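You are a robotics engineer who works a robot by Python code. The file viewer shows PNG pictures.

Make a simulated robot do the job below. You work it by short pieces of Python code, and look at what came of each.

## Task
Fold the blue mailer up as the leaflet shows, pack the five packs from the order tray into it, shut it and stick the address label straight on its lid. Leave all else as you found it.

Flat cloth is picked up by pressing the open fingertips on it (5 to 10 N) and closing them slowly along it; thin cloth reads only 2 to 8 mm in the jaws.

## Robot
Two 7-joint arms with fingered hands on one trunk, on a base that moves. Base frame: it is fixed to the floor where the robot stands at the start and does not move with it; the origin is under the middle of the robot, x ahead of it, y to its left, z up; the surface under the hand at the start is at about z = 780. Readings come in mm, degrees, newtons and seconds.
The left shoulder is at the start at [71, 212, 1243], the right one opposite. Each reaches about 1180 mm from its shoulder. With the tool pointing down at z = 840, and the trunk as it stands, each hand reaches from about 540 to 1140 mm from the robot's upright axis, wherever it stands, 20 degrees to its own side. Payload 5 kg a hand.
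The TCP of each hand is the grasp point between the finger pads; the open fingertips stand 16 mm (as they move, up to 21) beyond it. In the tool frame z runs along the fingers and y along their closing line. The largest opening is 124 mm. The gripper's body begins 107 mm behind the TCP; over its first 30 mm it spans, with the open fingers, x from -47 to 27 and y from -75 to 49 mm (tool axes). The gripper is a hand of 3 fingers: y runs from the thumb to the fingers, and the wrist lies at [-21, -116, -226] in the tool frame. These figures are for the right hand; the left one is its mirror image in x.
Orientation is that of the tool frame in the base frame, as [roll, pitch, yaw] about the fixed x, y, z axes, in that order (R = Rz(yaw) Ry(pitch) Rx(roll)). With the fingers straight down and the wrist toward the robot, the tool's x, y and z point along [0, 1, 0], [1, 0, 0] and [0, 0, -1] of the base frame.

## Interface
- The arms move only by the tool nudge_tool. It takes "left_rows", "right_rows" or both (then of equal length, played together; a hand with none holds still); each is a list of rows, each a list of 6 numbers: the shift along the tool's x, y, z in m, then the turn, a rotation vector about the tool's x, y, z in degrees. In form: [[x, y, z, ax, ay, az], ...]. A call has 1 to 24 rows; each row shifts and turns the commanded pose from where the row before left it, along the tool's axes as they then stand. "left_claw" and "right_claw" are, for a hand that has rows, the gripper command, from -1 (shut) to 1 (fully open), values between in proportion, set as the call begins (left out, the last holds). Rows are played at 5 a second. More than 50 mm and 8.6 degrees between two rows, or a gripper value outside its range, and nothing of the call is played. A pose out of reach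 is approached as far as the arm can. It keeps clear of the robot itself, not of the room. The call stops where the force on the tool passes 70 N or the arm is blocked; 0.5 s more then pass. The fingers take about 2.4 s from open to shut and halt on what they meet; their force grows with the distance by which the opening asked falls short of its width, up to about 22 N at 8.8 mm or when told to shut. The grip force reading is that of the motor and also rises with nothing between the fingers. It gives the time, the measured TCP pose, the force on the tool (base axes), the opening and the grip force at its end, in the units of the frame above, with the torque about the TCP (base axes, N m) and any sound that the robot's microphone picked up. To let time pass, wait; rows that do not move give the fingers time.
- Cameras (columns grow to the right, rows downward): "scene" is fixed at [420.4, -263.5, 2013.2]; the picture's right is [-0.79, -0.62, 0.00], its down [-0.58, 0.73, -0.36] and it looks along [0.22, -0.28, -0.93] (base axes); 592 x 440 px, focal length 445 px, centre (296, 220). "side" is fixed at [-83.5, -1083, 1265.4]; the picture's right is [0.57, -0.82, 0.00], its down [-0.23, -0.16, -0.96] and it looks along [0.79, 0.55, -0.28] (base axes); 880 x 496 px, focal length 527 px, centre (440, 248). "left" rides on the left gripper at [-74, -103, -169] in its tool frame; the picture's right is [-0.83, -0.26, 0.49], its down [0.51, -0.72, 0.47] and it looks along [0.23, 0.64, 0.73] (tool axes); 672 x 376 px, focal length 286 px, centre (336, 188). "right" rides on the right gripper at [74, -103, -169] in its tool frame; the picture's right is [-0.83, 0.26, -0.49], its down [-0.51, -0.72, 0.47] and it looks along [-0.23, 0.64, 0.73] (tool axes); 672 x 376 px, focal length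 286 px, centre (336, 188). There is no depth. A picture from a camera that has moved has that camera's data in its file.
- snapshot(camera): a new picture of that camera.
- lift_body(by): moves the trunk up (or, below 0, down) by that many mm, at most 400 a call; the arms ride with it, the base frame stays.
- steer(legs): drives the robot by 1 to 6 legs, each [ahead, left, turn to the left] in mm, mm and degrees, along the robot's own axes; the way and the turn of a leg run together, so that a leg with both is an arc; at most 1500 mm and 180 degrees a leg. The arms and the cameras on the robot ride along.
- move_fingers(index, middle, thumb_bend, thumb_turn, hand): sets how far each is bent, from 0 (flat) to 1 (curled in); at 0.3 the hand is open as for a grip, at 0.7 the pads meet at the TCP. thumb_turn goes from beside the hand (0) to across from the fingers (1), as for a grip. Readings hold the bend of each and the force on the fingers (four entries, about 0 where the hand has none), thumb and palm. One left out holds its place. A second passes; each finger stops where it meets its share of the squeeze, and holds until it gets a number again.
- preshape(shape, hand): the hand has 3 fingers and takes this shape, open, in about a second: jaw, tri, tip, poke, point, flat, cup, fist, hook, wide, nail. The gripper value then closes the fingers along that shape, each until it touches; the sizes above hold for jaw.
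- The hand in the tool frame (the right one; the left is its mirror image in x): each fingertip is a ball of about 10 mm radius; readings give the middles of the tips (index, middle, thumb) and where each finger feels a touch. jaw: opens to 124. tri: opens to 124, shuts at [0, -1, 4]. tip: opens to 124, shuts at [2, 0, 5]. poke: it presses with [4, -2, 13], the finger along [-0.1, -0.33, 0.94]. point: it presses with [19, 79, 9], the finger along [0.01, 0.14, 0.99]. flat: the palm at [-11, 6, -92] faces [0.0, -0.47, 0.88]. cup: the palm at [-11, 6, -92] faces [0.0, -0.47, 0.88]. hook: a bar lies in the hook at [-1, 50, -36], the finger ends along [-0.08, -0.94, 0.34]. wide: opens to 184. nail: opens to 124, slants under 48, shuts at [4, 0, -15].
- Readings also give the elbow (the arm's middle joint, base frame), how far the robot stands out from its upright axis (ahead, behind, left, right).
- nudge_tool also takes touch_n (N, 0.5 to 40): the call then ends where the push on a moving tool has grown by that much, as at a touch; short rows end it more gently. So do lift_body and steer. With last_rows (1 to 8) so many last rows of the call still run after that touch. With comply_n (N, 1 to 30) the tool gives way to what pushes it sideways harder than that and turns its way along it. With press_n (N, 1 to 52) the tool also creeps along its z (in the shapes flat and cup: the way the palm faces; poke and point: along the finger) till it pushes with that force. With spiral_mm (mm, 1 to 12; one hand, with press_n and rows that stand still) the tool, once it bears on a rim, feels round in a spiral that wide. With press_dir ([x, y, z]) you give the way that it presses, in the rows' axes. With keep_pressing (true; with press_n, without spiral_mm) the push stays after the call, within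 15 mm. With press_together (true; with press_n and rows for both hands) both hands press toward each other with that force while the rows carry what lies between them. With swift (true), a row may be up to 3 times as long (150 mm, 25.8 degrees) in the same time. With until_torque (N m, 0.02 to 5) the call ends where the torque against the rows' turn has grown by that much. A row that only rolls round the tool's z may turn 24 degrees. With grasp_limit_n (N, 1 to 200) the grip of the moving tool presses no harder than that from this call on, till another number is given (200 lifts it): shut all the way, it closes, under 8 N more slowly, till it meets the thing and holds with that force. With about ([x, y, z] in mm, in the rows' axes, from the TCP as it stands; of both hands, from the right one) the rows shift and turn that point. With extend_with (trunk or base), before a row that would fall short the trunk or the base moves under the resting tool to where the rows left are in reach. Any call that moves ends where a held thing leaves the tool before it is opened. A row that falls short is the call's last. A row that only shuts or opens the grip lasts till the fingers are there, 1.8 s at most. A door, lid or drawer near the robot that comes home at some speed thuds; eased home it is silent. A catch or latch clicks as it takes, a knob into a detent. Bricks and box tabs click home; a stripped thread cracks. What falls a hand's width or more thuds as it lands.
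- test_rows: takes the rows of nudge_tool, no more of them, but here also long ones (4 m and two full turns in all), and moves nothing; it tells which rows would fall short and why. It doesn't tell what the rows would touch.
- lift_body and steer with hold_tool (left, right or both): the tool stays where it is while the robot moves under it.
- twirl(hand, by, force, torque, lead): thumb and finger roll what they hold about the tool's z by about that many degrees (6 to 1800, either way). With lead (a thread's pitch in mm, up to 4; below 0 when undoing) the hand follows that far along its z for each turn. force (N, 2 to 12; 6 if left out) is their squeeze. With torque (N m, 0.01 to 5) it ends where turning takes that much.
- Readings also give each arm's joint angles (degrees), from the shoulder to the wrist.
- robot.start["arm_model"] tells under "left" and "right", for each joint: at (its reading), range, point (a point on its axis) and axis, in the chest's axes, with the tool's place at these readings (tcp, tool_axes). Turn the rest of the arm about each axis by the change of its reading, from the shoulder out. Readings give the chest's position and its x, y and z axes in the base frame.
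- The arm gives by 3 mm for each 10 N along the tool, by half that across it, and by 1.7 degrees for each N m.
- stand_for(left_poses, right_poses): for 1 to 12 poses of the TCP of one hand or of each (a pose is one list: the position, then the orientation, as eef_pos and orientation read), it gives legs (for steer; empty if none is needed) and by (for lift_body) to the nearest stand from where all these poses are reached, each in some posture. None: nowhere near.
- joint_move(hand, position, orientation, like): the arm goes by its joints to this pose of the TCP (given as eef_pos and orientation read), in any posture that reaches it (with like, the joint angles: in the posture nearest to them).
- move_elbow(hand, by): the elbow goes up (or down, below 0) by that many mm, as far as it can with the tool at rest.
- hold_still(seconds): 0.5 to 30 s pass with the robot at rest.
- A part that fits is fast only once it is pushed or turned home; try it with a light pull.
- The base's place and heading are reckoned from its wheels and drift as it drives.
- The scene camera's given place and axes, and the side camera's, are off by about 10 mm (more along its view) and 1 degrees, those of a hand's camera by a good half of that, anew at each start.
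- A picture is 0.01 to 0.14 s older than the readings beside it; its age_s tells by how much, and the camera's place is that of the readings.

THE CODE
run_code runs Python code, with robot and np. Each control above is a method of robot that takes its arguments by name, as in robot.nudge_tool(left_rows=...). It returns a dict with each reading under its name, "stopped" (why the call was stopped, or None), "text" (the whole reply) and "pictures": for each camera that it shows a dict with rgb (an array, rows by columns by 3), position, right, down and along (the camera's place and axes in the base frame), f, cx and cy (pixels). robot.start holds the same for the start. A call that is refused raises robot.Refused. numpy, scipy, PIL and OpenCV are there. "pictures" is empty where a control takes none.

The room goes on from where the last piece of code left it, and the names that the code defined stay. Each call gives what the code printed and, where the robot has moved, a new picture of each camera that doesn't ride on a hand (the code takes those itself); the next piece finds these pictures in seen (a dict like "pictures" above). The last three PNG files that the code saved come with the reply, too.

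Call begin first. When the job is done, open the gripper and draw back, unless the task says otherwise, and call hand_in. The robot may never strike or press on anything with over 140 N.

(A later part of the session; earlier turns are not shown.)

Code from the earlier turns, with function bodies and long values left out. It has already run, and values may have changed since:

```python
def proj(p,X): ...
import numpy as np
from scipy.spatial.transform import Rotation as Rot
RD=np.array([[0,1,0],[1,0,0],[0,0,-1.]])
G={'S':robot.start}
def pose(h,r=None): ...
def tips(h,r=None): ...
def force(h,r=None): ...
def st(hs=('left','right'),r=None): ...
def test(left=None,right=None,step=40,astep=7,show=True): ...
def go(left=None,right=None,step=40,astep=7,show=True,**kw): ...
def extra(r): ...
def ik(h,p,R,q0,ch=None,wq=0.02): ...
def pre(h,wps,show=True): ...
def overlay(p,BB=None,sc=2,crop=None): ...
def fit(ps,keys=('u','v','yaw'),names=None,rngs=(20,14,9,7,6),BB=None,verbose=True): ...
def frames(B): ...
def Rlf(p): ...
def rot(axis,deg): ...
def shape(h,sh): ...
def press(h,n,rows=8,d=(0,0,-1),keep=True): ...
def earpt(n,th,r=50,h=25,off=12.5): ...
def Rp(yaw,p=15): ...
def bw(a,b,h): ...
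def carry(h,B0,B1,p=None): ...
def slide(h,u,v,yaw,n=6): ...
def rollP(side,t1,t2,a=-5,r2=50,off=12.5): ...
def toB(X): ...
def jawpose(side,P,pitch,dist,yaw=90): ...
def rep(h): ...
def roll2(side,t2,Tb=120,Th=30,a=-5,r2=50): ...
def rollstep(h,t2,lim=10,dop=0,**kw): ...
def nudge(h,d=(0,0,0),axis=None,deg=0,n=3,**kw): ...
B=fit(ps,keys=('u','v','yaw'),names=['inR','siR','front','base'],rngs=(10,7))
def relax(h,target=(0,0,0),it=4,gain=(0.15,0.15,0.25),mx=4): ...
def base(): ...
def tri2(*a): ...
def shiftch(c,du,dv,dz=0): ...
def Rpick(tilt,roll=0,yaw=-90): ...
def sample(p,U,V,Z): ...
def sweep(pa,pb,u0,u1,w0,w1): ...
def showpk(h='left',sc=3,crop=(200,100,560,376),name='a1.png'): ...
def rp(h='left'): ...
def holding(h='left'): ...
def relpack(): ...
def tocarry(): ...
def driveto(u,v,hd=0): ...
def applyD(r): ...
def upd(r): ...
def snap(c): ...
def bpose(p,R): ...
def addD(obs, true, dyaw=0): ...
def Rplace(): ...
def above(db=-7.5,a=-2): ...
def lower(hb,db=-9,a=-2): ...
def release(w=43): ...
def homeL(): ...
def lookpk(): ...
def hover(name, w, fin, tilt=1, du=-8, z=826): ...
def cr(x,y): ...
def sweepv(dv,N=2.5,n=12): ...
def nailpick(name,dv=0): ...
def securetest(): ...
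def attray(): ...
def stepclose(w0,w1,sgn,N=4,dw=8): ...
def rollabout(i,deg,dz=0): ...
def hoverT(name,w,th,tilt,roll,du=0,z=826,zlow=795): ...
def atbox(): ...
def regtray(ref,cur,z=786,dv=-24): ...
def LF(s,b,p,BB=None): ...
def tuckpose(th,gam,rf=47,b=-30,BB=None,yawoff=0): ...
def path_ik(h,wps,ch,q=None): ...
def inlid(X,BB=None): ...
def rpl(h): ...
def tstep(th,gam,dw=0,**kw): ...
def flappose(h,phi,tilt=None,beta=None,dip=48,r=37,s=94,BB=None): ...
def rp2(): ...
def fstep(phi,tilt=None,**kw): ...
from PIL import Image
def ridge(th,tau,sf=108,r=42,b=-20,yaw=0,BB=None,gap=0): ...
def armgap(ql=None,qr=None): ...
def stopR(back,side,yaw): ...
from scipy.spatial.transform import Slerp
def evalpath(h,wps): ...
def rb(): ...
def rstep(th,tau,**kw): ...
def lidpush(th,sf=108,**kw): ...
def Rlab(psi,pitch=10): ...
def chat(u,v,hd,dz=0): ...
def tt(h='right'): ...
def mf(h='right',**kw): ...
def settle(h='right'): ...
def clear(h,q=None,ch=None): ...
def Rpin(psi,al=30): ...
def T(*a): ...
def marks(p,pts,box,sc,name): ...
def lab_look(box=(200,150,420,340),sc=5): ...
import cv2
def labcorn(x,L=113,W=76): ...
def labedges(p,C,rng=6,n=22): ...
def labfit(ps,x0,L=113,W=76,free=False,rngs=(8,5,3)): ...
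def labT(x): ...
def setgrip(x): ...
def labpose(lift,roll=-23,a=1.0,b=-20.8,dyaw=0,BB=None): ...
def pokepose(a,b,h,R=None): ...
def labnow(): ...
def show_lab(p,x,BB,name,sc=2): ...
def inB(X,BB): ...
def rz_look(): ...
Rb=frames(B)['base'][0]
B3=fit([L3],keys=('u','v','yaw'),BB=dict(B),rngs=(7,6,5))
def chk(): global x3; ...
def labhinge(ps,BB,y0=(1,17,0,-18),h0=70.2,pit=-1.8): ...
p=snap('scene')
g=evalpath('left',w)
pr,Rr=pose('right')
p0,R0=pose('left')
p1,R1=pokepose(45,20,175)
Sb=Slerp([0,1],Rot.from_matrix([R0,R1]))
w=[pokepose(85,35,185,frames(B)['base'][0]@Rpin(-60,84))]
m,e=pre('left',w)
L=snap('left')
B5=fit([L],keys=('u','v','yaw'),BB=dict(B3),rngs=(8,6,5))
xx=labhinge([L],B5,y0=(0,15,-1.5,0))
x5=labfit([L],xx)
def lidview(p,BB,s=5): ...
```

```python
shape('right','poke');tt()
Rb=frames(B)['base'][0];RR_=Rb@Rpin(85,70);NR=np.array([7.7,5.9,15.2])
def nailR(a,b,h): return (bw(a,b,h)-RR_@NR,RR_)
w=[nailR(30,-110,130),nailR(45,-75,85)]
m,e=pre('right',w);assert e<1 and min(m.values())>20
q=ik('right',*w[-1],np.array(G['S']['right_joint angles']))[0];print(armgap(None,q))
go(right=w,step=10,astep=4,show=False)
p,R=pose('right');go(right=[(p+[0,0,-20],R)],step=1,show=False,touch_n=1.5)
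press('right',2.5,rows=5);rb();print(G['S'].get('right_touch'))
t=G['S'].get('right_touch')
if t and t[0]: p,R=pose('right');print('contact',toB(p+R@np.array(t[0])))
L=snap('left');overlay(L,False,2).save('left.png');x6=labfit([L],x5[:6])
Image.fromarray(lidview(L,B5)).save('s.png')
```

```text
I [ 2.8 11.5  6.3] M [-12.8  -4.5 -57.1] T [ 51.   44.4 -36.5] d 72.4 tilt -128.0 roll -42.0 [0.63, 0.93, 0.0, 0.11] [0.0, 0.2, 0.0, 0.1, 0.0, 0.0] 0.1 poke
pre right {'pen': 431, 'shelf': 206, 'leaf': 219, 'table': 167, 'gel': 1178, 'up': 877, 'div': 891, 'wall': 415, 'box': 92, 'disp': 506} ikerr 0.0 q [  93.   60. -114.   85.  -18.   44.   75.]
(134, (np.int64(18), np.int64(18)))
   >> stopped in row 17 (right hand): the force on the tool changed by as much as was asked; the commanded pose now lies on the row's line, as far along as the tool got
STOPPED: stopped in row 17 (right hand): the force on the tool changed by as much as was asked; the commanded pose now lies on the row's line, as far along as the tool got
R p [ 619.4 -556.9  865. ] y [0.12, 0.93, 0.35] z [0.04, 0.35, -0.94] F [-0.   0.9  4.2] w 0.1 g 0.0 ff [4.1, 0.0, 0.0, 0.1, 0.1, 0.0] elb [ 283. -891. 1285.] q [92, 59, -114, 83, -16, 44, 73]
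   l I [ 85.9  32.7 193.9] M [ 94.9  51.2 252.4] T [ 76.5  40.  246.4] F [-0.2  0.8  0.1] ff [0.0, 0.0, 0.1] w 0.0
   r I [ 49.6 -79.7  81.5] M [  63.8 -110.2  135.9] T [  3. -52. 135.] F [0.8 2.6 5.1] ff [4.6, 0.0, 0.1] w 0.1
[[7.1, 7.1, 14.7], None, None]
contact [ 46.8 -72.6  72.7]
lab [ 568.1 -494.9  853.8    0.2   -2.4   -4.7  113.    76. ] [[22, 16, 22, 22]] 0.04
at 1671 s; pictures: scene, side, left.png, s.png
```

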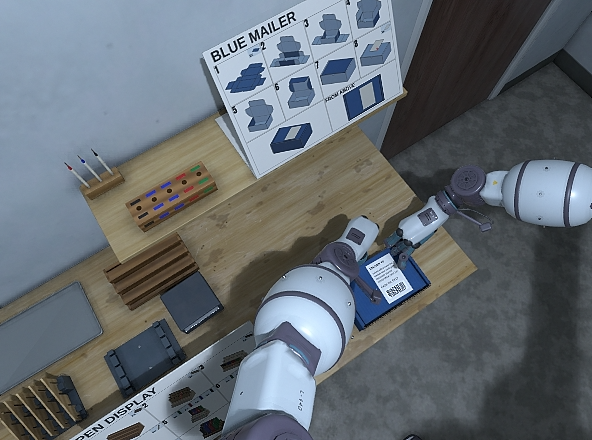

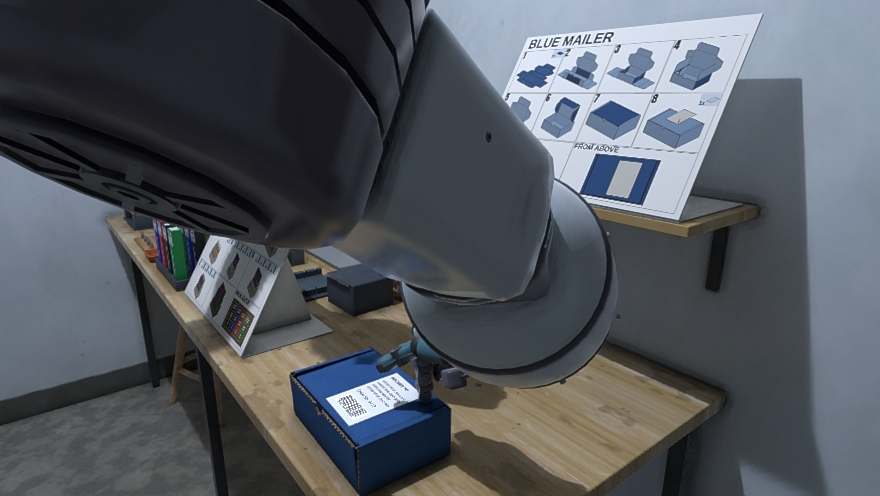

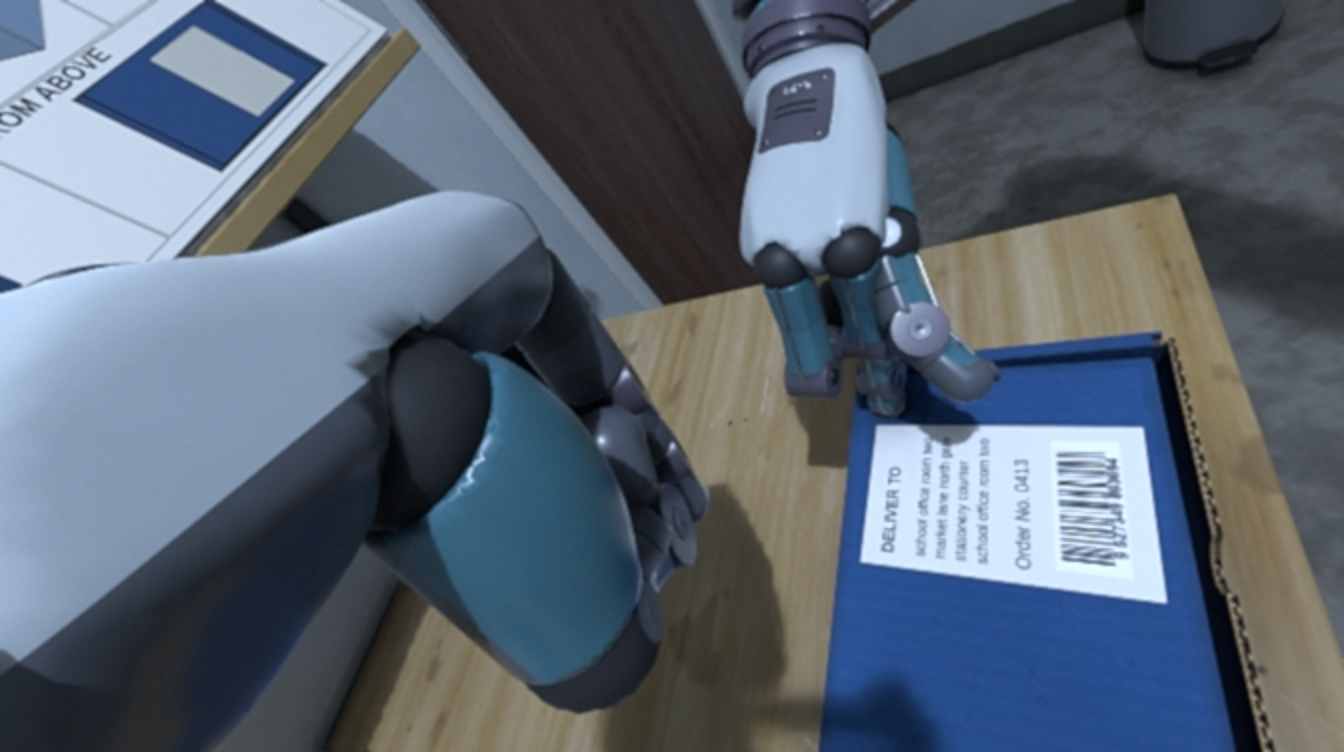

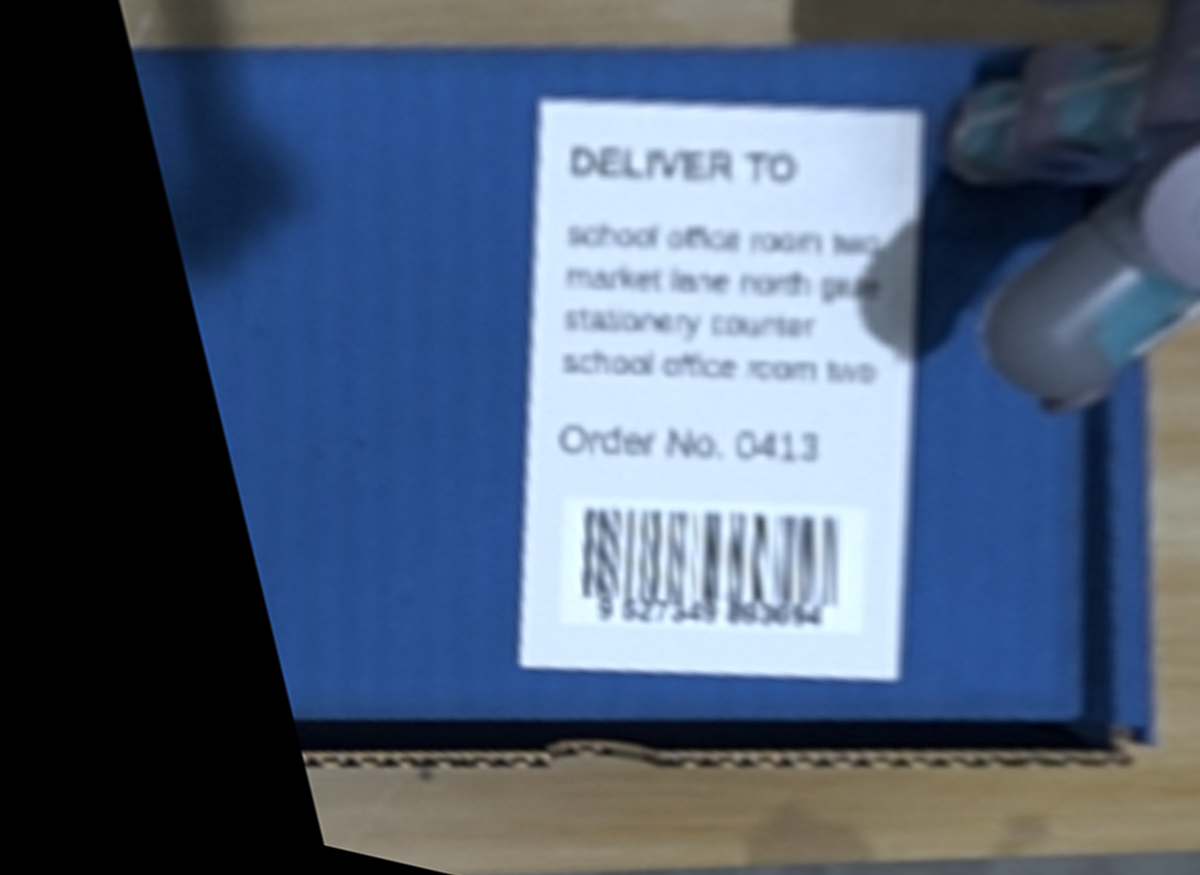

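```python
def boxyaw(L,BB):
    im=lidview(L,BB).astype(float);g=im[...,2]-im[...,0]
    xs=np.arange(250,940,15);ys=[]
    for x in xs:
        c=g[15:85,x-5:x+5].mean(1);d=np.diff(c);j=d.argmax();lo=max(j-5,0);w=np.clip(d[lo:j+6],0,None);ys.append(15+lo+(np.arange(len(w))*w).sum()/w.sum())
    k=np.polyfit(xs,ys,1);return BB['yaw']-np.degrees(k[0]),np.polyval(k,600)/5
def meas():
    global x6
    L=snap('left');G['left']=L;x6=labfit([L],x6[:6]);by,off=boxyaw(L,B5);print('   rel yaw',round(x6[5]-by,2),'box yaw',round(by,2),round(off,1),'nail',toB(tips('right')[0]),'F',(Rb.T@force('right')).round(1));return x6[5]-by
y0_=meas()
def slide(d,n=3,N=2.5):
    p,R=pose('right');rows=[list(map(float,R.T@(Rb@np.array(d,float))/1000/n))+[0,0,0]]*n
    r=upd(robot.nudge_tool(right_rows=rows,press_n=N,press_dir=[float(x) for x in R.T@[0,0,-1.]]));extra(r)
for i in range(9):
    slide((0,1.5,0));y=meas()
    if y>-0.7: break
Image.fromarray(lidview(G['left'],B5)).save('s.png')
```

```text
lab [ 568.2 -494.9  853.8    0.2   -2.2   -4.8  113.    76. ] [[16, 5, 20, 21]] 0.03
   rel yaw -2.3 box yaw -2.45 9.2 nail [ 49.6 -79.7  81.5] F [0.8 2.6 5.1]
lab [ 568.  -494.9  853.5    0.3   -2.4   -4.7  113.    76. ] [[22, 13, 22, 22]] 0.04
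   rel yaw -2.26 box yaw -2.46 9.4 nail [ 43.4 -81.6  79.4] F [-0.5  0.8  2.9]
lab [ 568.2 -494.9  853.5    0.2   -2.5   -4.7  113.    76. ] [[22, 15, 22, 22]] 0.05
   rel yaw -2.26 box yaw -2.43 9.2 nail [ 48.3 -81.2  80.6] F [-0.9 -0.2  3. ]
lab [ 568.3 -494.8  853.6    0.4   -2.3   -4.7  113.    76. ] [[21, 13, 22, 22]] 0.04
   rel yaw -2.31 box yaw -2.4 9.2 nail [ 48.  -78.5  78.3] F [-0.8 -0.4  0.9]
lab [ 568.2 -494.9  853.6    0.3   -2.3   -4.7  113.    76. ] [[21, 13, 22, 22]] 0.03
   rel yaw -2.31 box yaw -2.39 9.2 nail [ 48.7 -78.1  79.4] F [-0.7 -0.9  5.6]
lab [ 568.2 -494.9  853.6    0.3   -2.4   -4.7  113.    76. ] [[21, 14, 22, 22]] 0.04
   rel yaw -2.29 box yaw -2.41 9.3 nail [ 48.6 -76.   82. ] F [ 0.4 -1.   1.9]
lab [ 568.2 -494.9  853.6    0.3   -2.4   -4.7  113.    76. ] [[19, 14, 22, 22]] 0.04
   rel yaw -2.36 box yaw -2.34 9.1 nail [ 48.9 -73.   80.8] F [-0.6 -0.6  1.8]
lab [ 568.1 -495.   853.6    0.2   -2.4   -4.7  113.    76. ] [[19, 15, 22, 22]] 0.04
   rel yaw -2.29 box yaw -2.4 9.3 nail [ 48.6 -72.7  81.5] F [0.6 0.3 2.9]
lab [ 568.2 -494.9  853.6    0.3   -2.4   -4.7  113.    76. ] [[18, 14, 22, 22]] 0.04
   rel yaw -2.31 box yaw -2.4 9.2 nail [ 47.2 -76.5  81.7] F [0.2 0.7 2.6]
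lab [ 568.1 -494.8  853.6    0.4   -2.3   -4.7  113.    76. ] [[22, 15, 22, 22]] 0.03
   rel yaw -2.18 box yaw -2.51 9.2 nail [ 47.4 -76.5  80. ] F [-0.4 -1.8  2.7]
at 1681 s; pictures: scene, side, s.png
```

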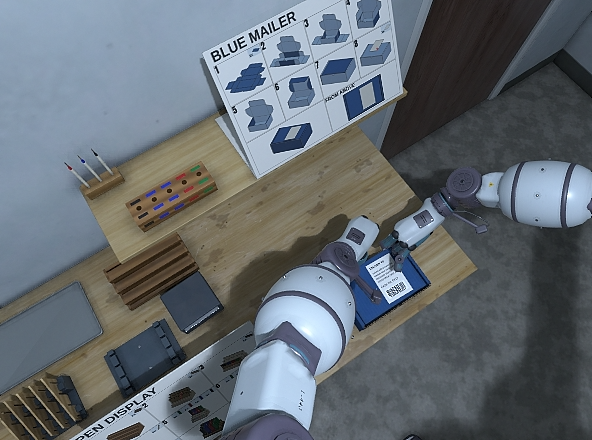

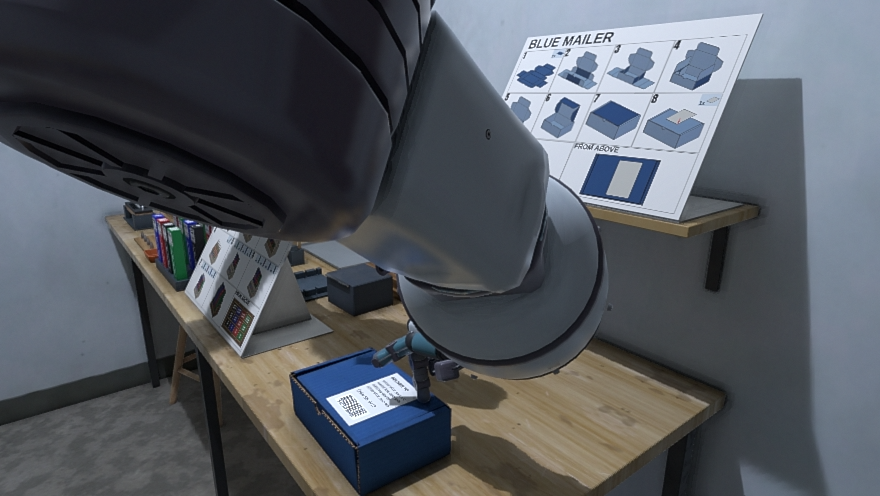

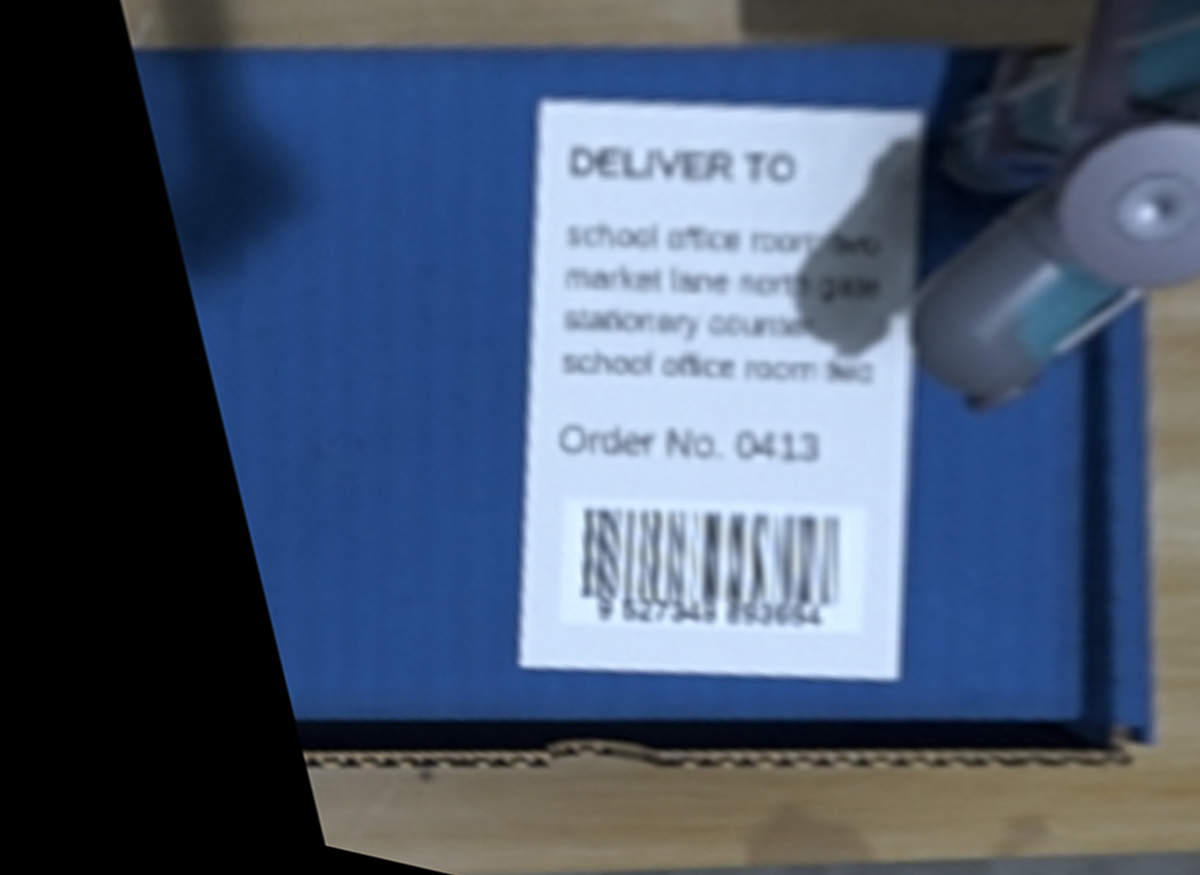

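```python
p,R=pose('right')
go(right=[(p+Rb@[0,-12,1],R)],step=2,show=False)
go(right=[(p+Rb@[0,-20,30],R),(p+Rb@[-20,-50,90],R)],step=6,show=False);meas()
nudge('right',(0,0,1),n=2,grasp_limit_n=200)
shape('right','jaw');settle();shape('right','poke');settle()
w=[pokepose(20,110,230,Rb@Rpin(-45,65)),pokepose(-60,170,270,Rb@Rpin(-25,55))]
m,e=pre('left',w);print(evalpath('left',w))
if e<1 and min(m.values())>40: go(left=w,step=20,astep=5,show=False)
st('left')
```

```text
lab [ 568.1 -495.   853.4    0.2   -2.6   -4.7  113.    76. ] [[22, 22, 22, 22]] 0.04
   rel yaw -1.97 box yaw -2.7 9.4 nail [  30.8 -109.2  170.4] F [ 0.7 -0.1  0.1]
I [ 8.3 69.7  4.1] M [-15.3  72.3   4.5] T [ 57.4  49.4 -44.4] d 71.9 tilt -67.0 roll -43.0 [0.31, 0.3, 0.0, 0.0] [0.0, 0.0, 0.1, 0.0, 0.1, 0.0] 52.2 jaw
I [4.1 0.8 3.8] M [-12.5  -4.  -57.2] T [  8.7  -4.  -49.6] d 53.8 tilt -85.0 roll -5.0 [0.71, 0.93, 1.0, 1.0] [0.0, 0.0, 0.0, 0.0, 0.0, 0.0] 0.0 poke
pre left {'pen': 145, 'shelf': 219, 'leaf': 227, 'table': 287, 'gel': 786, 'up': 384, 'div': 497, 'wall': 429, 'box': 211, 'disp': 359} ikerr 0.0 q [ 111.   41. -127.  138.  -12.  -64.  110.]
(176, 145, np.float64(0.0), array([ 111.,   41., -127.,  138.,  -12.,  -64.,  110.]))
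L p [ 514.5 -289.7 1063.3] y [0.73, -0.38, 0.57] z [0.51, -0.27, -0.82] F [-0.   1.4 -0.3] w 0.0 g 0.0 ff [0.1, 0.1, 0.1, 0.0, 0.0, 0.0] elb [ 333.  231. 1373.] q [109, 42, -125, 138, -12, -64, 108]
at 1697 s; pictures: scene, side
```

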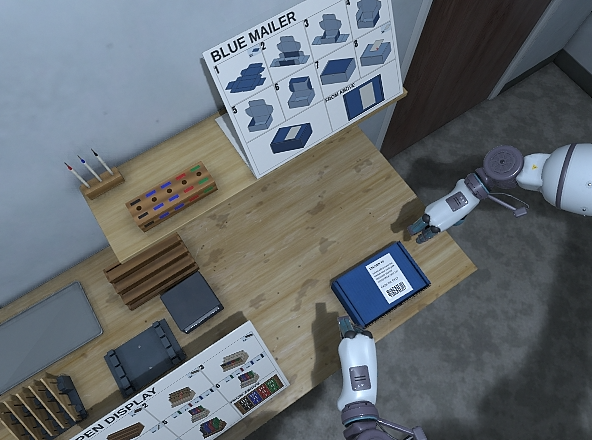

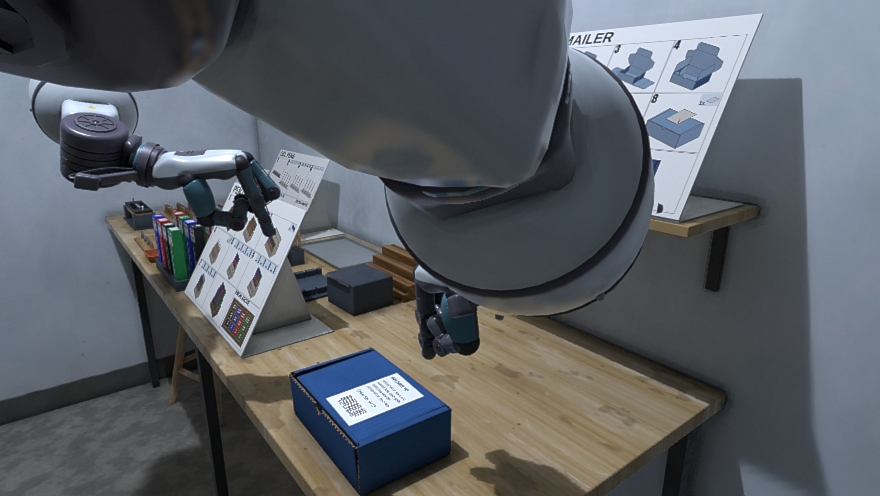

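```python
RR_=Rb@Rpin(8,76)
w=[nailR(35,-90,150),nailR(42,-72,88)]
m,e=pre('right',w);assert e<1 and min(m.values())>20
q=ik('right',*w[-1],np.array(G['S']['right_joint angles']))[0];print(armgap(None,q))
go(right=w,step=10,astep=5,show=False);print(armgap())
p,R=pose('right');go(right=[(p+[0,0,-22],R)],step=1,show=False,touch_n=1.5)
press('right',2,rows=4);rb()
t=G['S'].get('right_touch')
if t and t[0]: p,R=pose('right');print('contact',toB(p+R@np.array(t[0])))
Lr=snap('right');B6=fit([Lr],keys=('u','v','yaw'),BB=dict(B),rngs=(8,6,5));x7=labfit([Lr],x6[:6]);print(inB(labcorn(x7),B6))
overlay(Lr,False,2).save('right.png');Image.fromarray(lidview(Lr,B6)).save('s.png')
```

```text
pre right {'pen': 370, 'shelf': 255, 'leaf': 265, 'table': 175, 'gel': 1150, 'up': 785, 'div': 831, 'wall': 464, 'box': 99, 'disp': 488} ikerr 0.2 q [ 107.   61. -135.  120.    2.  -49.  107.]
(209, (np.int64(18), np.int64(16)))
(210, (np.int64(18), np.int64(16)))
   >> stopped in row 19 (right hand): the force on the tool changed by as much as was asked; the commanded pose now lies on the row's line, as far along as the tool got
STOPPED: stopped in row 19 (right hand): the force on the tool changed by as much as was asked; the commanded pose now lies on the row's line, as far along as the tool got
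R p [ 601.2 -553.2  865.4] y [0.97, 0.09, 0.24] z [0.24, 0.02, -0.97] F [-0.6  0.2  2.4] w 0.0 g 0.1 ff [2.9, 0.0, 0.1, 0.0, 0.1, 0.0] elb [ 252. -915. 1299.] q [94, 64, -121, 118, 2, -48, 100]
   l I [-62.8 171.1 279.3] M [-90.5 202.3 325.3] T [-96.4 181.3 320.1] F [-0.3  0.7 -0.5] ff [0.1, 0.0, 0.0] w 0.0
   r I [ 35.2 -77.7  79.5] M [ 18.7 -96.5 137.7] T [ 16.8 -76.2 130.7] F [-0.3  0.3 -0.2] ff [0.5, 0.1, 0.0] w 0.0
contact [ 42.5 -72.8  69.8]
fit {'u': 573.3, 'v': -471.0, 'yaw': -2.5} [57] 0.26
lab [ 571.5 -495.6  852.5   -0.2   -2.4   -4.7  113.    76. ] [[22, 21, 20, 22]] 0.05
[[ 57.2  11.1  72.7]
 [ 54.2 -64.9  72.9]
 [-58.7 -60.4  68.3]
 [-55.6  15.5  68. ]]
at 1709 s; pictures: scene, side, right.png, s.png
```

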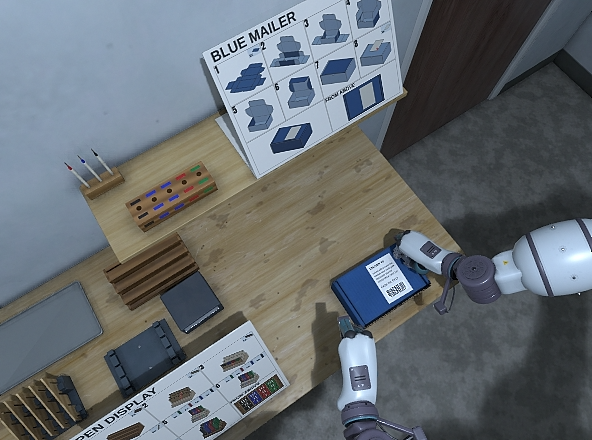

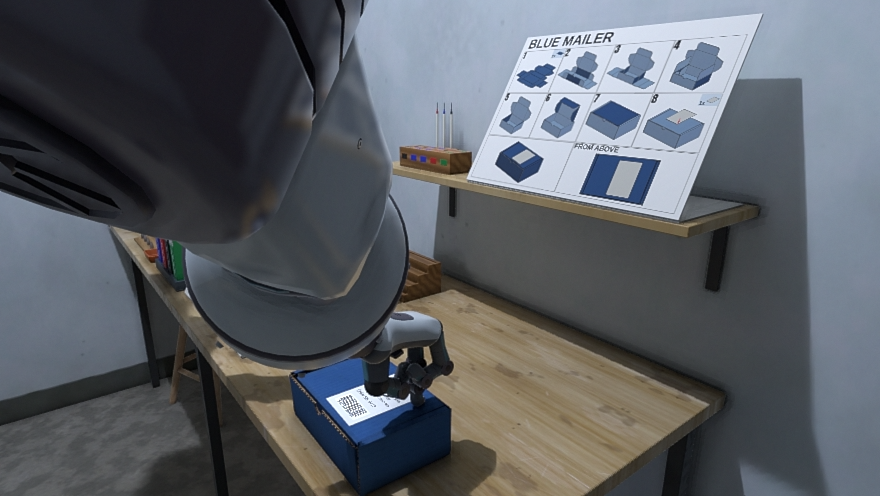

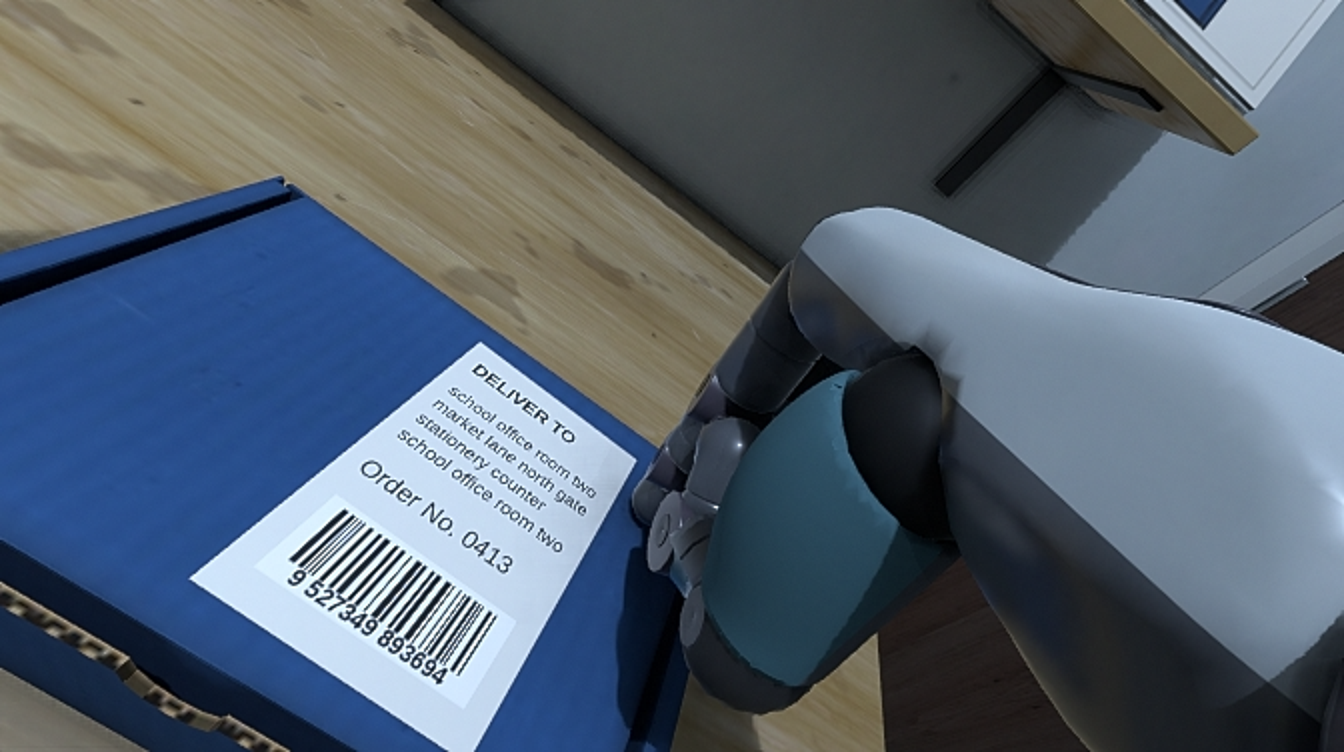

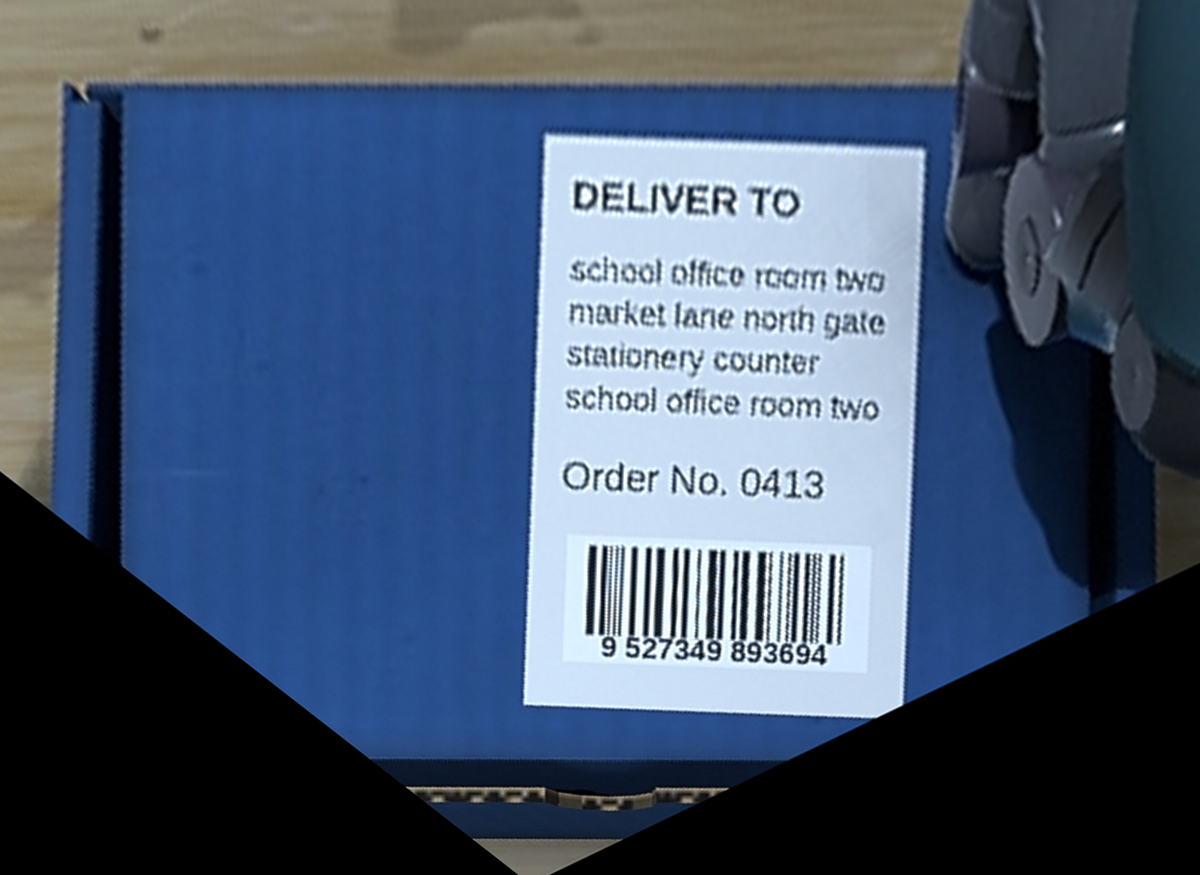

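```python
def boxyaw2(L,BB):
    im=lidview(L,BB).astype(float);g=im[...,2]-im[...,0]
    xs=np.arange(160,800,15);ys=[]
    for x in xs:
        c=g[50:118,x-5:x+5].mean(1);d=np.diff(c);j=d.argmax();lo=max(j-5,0);w=np.clip(d[lo:j+6],0,None);ys.append(50+lo+(np.arange(len(w))*w).sum()/w.sum())
    k=np.polyfit(xs,ys,1);return BB['yaw']-np.degrees(k[0]),np.polyval(k,600)/5
def meas2():
    global x7
    L=snap('right');G['right']=L;x7=labfit([L],x7[:6]);by,off=boxyaw2(L,B6);t=G['S'].get('right_touch');p,R=pose('right')
    print('   rel yaw',round(x7[5]-by,2),'box yaw',round(by,2),round(off,1),'tip',toB(tips('right')[0]),'contact',toB(p+R@np.array(t[0])) if t and t[0] else None,'F',(Rb.T@force('right')).round(1));return x7[5]-by
meas2()
for i in range(10):
    slide((0,1.6,0),N=2);y=meas2()
    if y>-0.8: break
Image.fromarray(lidview(G['right'],B6)).save('s.png')
```

```text
lab [ 571.5 -495.6  852.5   -0.2   -2.4   -4.7  113.    76. ] [[22, 21, 20, 22]] 0.05
   rel yaw -2.17 box yaw -2.57 16.8 tip [ 35.2 -77.7  79.5] contact [ 42.5 -72.8  69.8] F [-0.3  0.3 -0.2]
lab [ 571.7 -494.8  852.2   -0.    -2.4   -4.6  113.    76. ] [[22, 21, 19, 22]] 0.04
   rel yaw -1.98 box yaw -2.6 16.9 tip [ 37.5 -76.6  80.2] contact [ 44.4 -71.6  71.1] F [-1.1 -1.3  3.4]
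lab [ 570.8 -495.   850.9   -0.    -2.5   -4.6  113.    76. ] [[22, 21, 19, 22]] 0.04
   rel yaw -2.07 box yaw -2.58 19.0 tip [ 36.3 -74.6  79.8] contact [ 43.8 -69.6  70.7] F [0.  0.8 1.9]
lab [ 570.5 -495.9  852.9   -0.1   -2.4   -4.7  113.    76. ] [[22, 20, 19, 22]] 0.03
   rel yaw -2.09 box yaw -2.57 17.3 tip [ 36.2 -72.8  79.7] contact [ 43.3 -67.4  70.7] F [-0.2 -0.1  1.7]
lab [ 570.3 -494.4  851.7   -0.1   -2.3   -4.7  113.    76. ] [[22, 19, 18, 22]] 0.04
   rel yaw -2.14 box yaw -2.59 18.9 tip [ 35.7 -71.9  80.7] contact [ 43.1 -66.6  71.4] F [-0.4 -0.7  2.2]
lab [ 570.2 -494.7  851.7   -0.1   -2.3   -4.5  113.    76. ] [[22, 17, 18, 22]] 0.03
   rel yaw -2.11 box yaw -2.44 19.1 tip [ 36.6 -68.6  81.4] contact [ 43.3 -65.   71.4] F [-0.8 -1.   2. ]
lab [ 570.8 -494.8  852.6   -0.1   -2.4   -4.5  113.    76. ] [[22, 17, 17, 22]] 0.03
   rel yaw -2.01 box yaw -2.48 17.3 tip [ 36.1 -67.3  80.2] contact [ 43.8 -63.   71.2] F [-1.3 -1.4  3.6]
lab [ 571.9 -492.4  851.9   -0.1   -2.5   -4.   113.    76. ] [[22, 17, 17, 22]] 0.04
   rel yaw -2.07 box yaw -1.93 17.3 tip [ 37.2 -65.8  80. ] contact None F [ 0.5 -0.1 -0.1]
lab [ 572.2 -492.5  853.3    0.    -2.4   -3.9  113.    76. ] [[22, 17, 18, 22]] 0.04
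   rel yaw -2.04 box yaw -1.86 15.5 tip [ 36.7 -65.2  80.8] contact [ 44.7 -58.9  71.6] F [ 0.5 -0.9  4.6]
lab [ 571.3 -492.   853.2   -0.    -2.4   -4.   113.    76. ] [[21, 15, 17, 22]] 0.04
   rel yaw -2.04 box yaw -1.92 16.5 tip [ 38.2 -64.3  82.1] contact [ 45.1 -58.   72.2] F [ 0.6 -0.4  0.5]
lab [ 571.5 -492.9  852.1    0.1   -2.3   -4.   113.    76. ] [[21, 16, 16, 22]] 0.04
   rel yaw -2.02 box yaw -1.96 17.5 tip [ 36.7 -61.7  81.4] contact [ 42.6 -57.4  71.7] F [-0.1 -0.   3.3]
at 1719 s; pictures: scene, side, s.png
```

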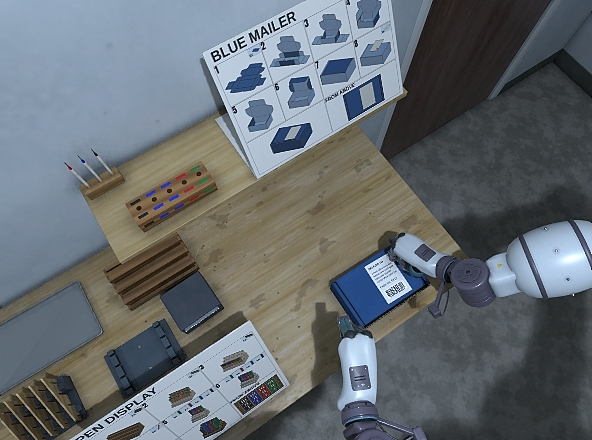

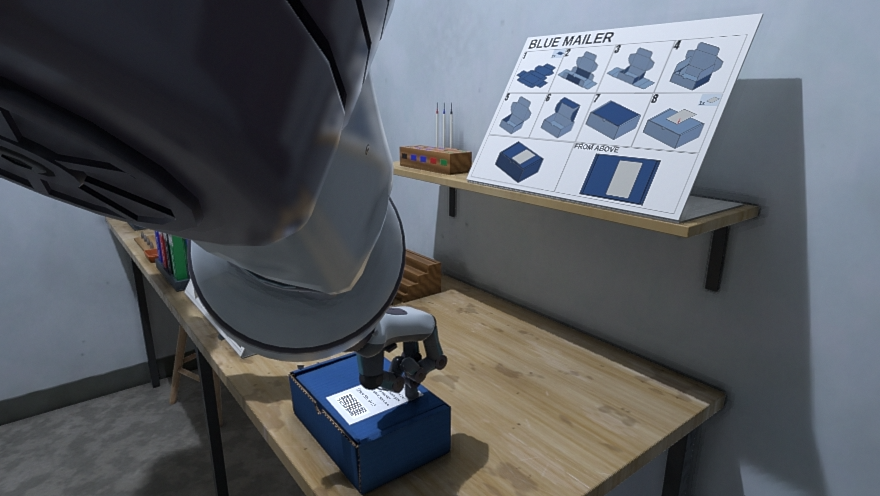

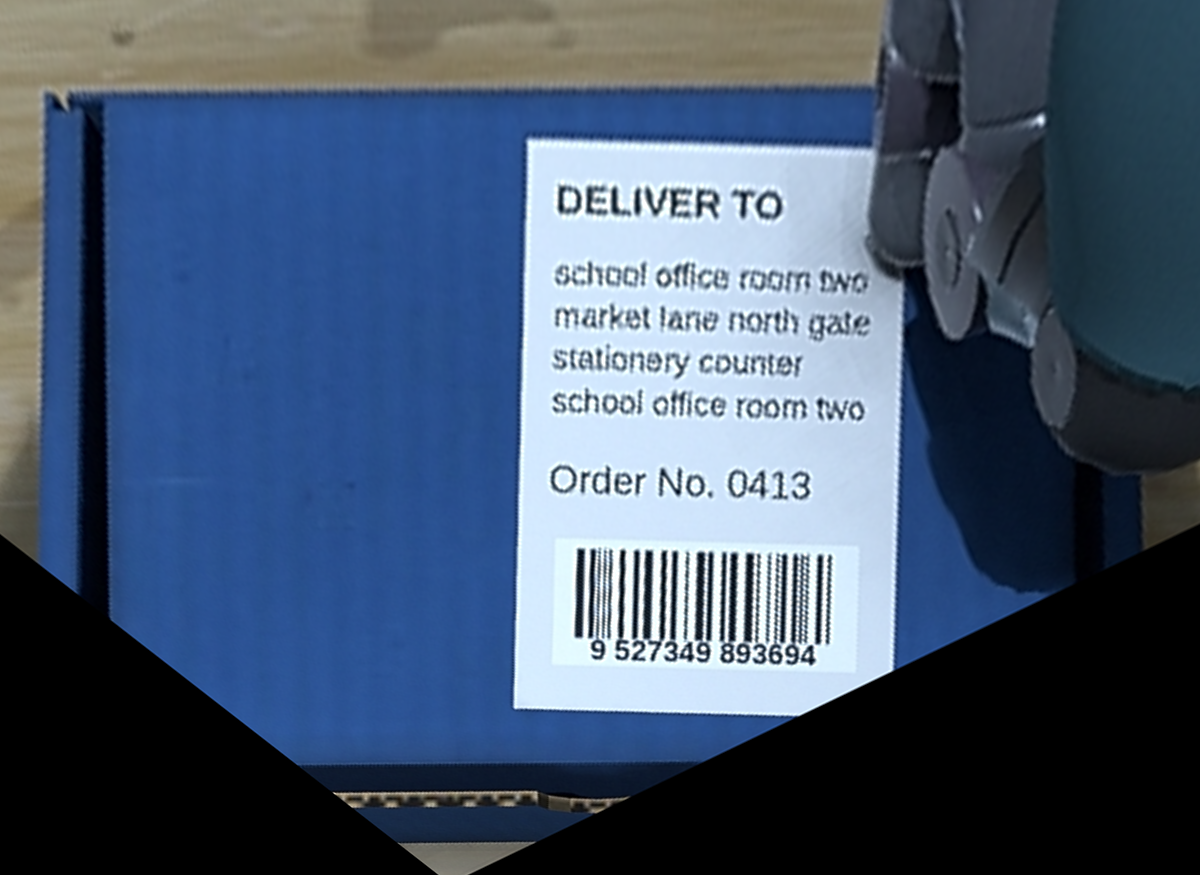

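```python
p,R=pose('right');go(right=[(p+[0,0,10],R)],step=2,show=False)
for a_,b_ in[(42,-49),(42,-23),(42,3),(0,4),(0,-22),(0,-48),(-42,-47),(-42,-21),(-42,5)]:
    hs=71+a_*0.03
    go(right=[nailR(a_,b_,hs+9)],step=8,show=False)
    p,R=pose('right');go(right=[(p+[0,0,-14],R)],step=2,show=False,touch_n=2.5) if False else None
    r=upd(robot.nudge_tool(right_rows=[[0]*6]*10,press_n=9,press_dir=[float(x) for x in R.T@[0,0,-1.]]))
    t=r.get('right_touch');p,R=pose('right')
    print((a_,b_),'F',force('right').round(1),'contact',toB(p+R@np.array(t[0])) if t and t[0] else None,r['stopped'],r.get('sound'),armgap()[0])
    go(right=[(p+[0,0,12],R)],step=4,show=False)
go(right=[nailR(40,-85,150)],step=10,show=False)
Lr=snap('right');overlay(Lr,False,2).save('right.png')
```

```text
(42, -49) F [-1.7 -0.9  8.2] contact [ 42.6 -48.4  71. ] None None 199
(42, -23) F [ 1.  -2.3  7.2] contact [ 44.2 -23.3  72.2] None None 179
  off target right 3.6 0.5
(42, 3) F [-2.2 -0.7  7.4] contact [41.1  3.8 70.2] None None 161
(0, 4) F [-1.4 -2.5  8.5] contact [-0.1  3.2 69.6] None None 162
  off target right 4.0 0.3
(0, -22) F [-2.3 -2.4 10.5] contact [  0.7 -23.6  70.3] None None 182
  off target right 4.3 0.3
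(0, -48) F [-0.7 -1.7  9.5] contact [ -0.4 -46.6  69.4] None None 202
  off target right 3.2 0.3
(-42, -47) F [-0.7 -1.6 10.5] contact [-43.3 -46.5  67.9] None None 193
  off target right 3.9 0.4
(-42, -21) F [-1.5 -1.6  9.3] contact [-40.7 -19.8  67.3] None None 174
(-42, 5) F [ 0.1 -1.3  8.4] contact [-42.6   5.4  67.9] None None 156
  off target right 4.3 0.4
at 1765 s; pictures: scene, side, right.png
```

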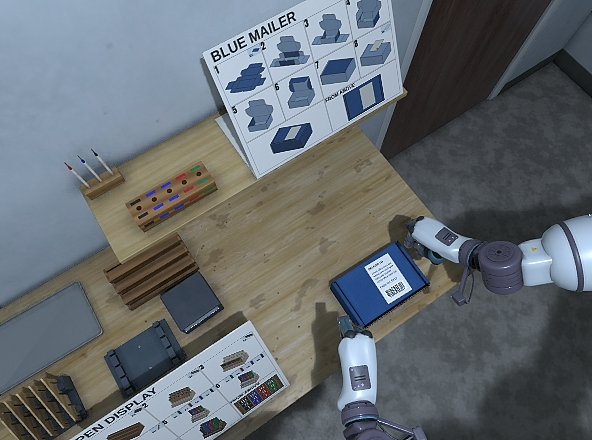

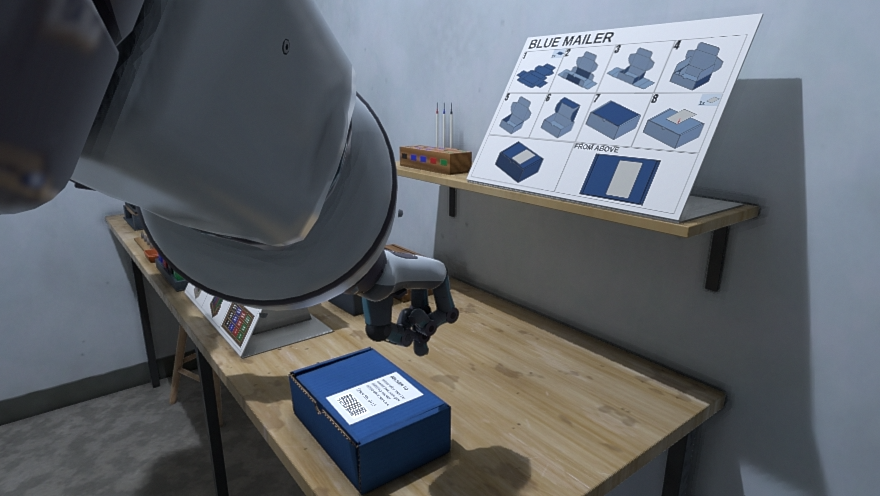

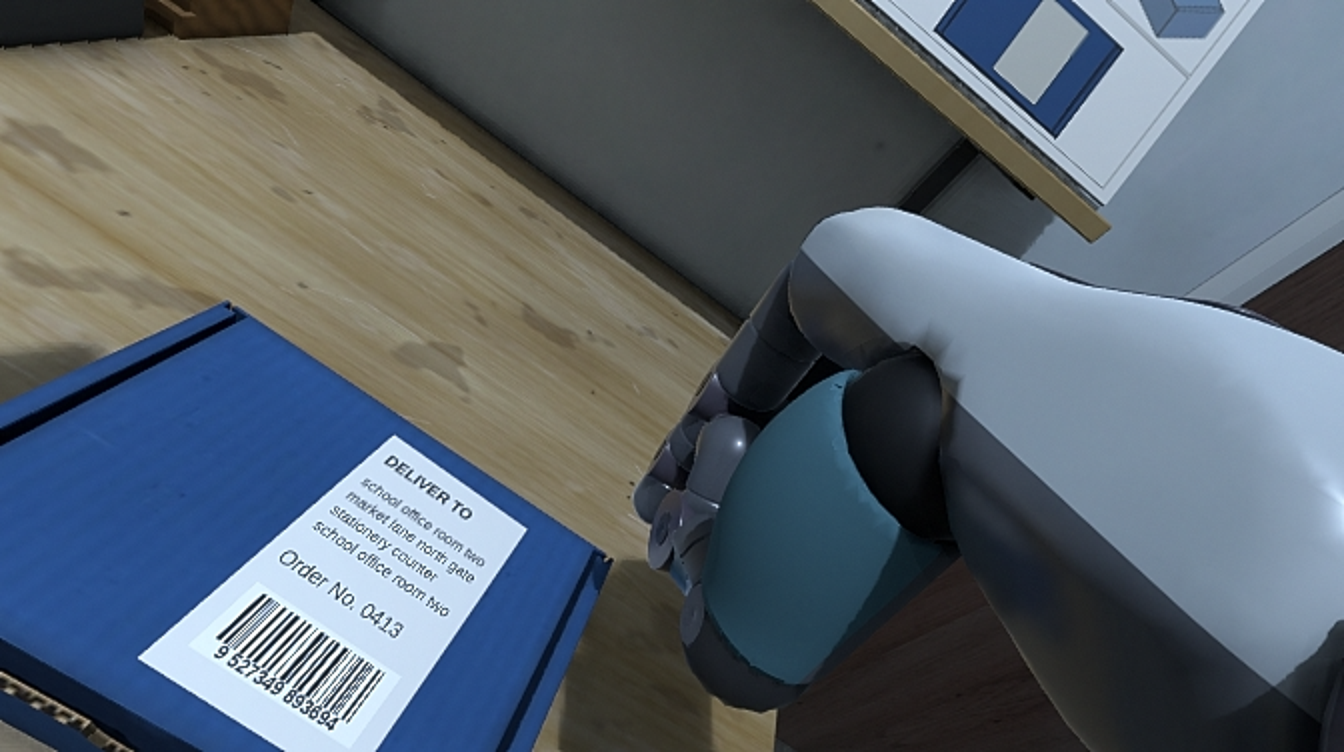

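```python
B7=fit([Lr],keys=('u','v','yaw'),BB=dict(B6),rngs=(8,6,5))
B.update(u=570.0,v=-467.5,yaw=-1.9);Rb=frames(B)['base'][0];RW=Rb@RD
w=[(bw(0,-40,150),RW)];m,e=pre('right',w+[(bw(-2,-40,50),RW)]);assert e<1
go(right=w,step=12,astep=4,show=False)
shape('right','wide');settle();settle();print(armgap())
Lr=snap('right');G['pre_sq']=Lr;B7=fit([Lr],keys=('u','v','yaw'),BB=dict(B6),rngs=(8,6,5));overlay(Lr,False,2).save('right.png');Image.fromarray(lidview(Lr,B7)).save('s.png')
print([toB(t) for t in tips('right')])
```

```text
fit {'u': 573.9, 'v': -471.4, 'yaw': -1.9} [52] 0.04
pre right {'pen': 305, 'shelf': 281, 'leaf': 293, 'table': 127, 'gel': 1085, 'up': 722, 'div': 766, 'wall': 489, 'box': 51, 'disp': 438} ikerr 0.0 q [  90.   57. -114.  118.   23.  -59.   94.]
I [  8.3 101.3 -19.6] M [-14.8 101.9 -17.4] T [   0.1 -103.4  -20.1] d 204.9 tilt -0.0 roll 2.0 [0.15, 0.16, 0.0, 1.0] [0.0, 0.0, 0.0, 0.1, 0.0, 0.0] 184.2 wide
I [  8.3 101.3 -19.6] M [-14.8 101.9 -17.4] T [   0.1 -103.4  -20.1] d 204.9 tilt -0.0 roll 2.0 [0.15, 0.16, 0.0, 1.0] [0.0, 0.0, 0.1, 0.1, 0.1, 0.1] 184.2 wide
(121, (np.int64(18), np.int64(16)))
fit {'u': 573.8, 'v': -465.6, 'yaw': -2.8} [51] 0.32
[array([101.7, -30.6, 168. ]), array([102.4, -53.7, 165.9]), array([-102.9,  -39.2,  169.3])]
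at 1770 s; pictures: scene, side, right.png, s.png
```

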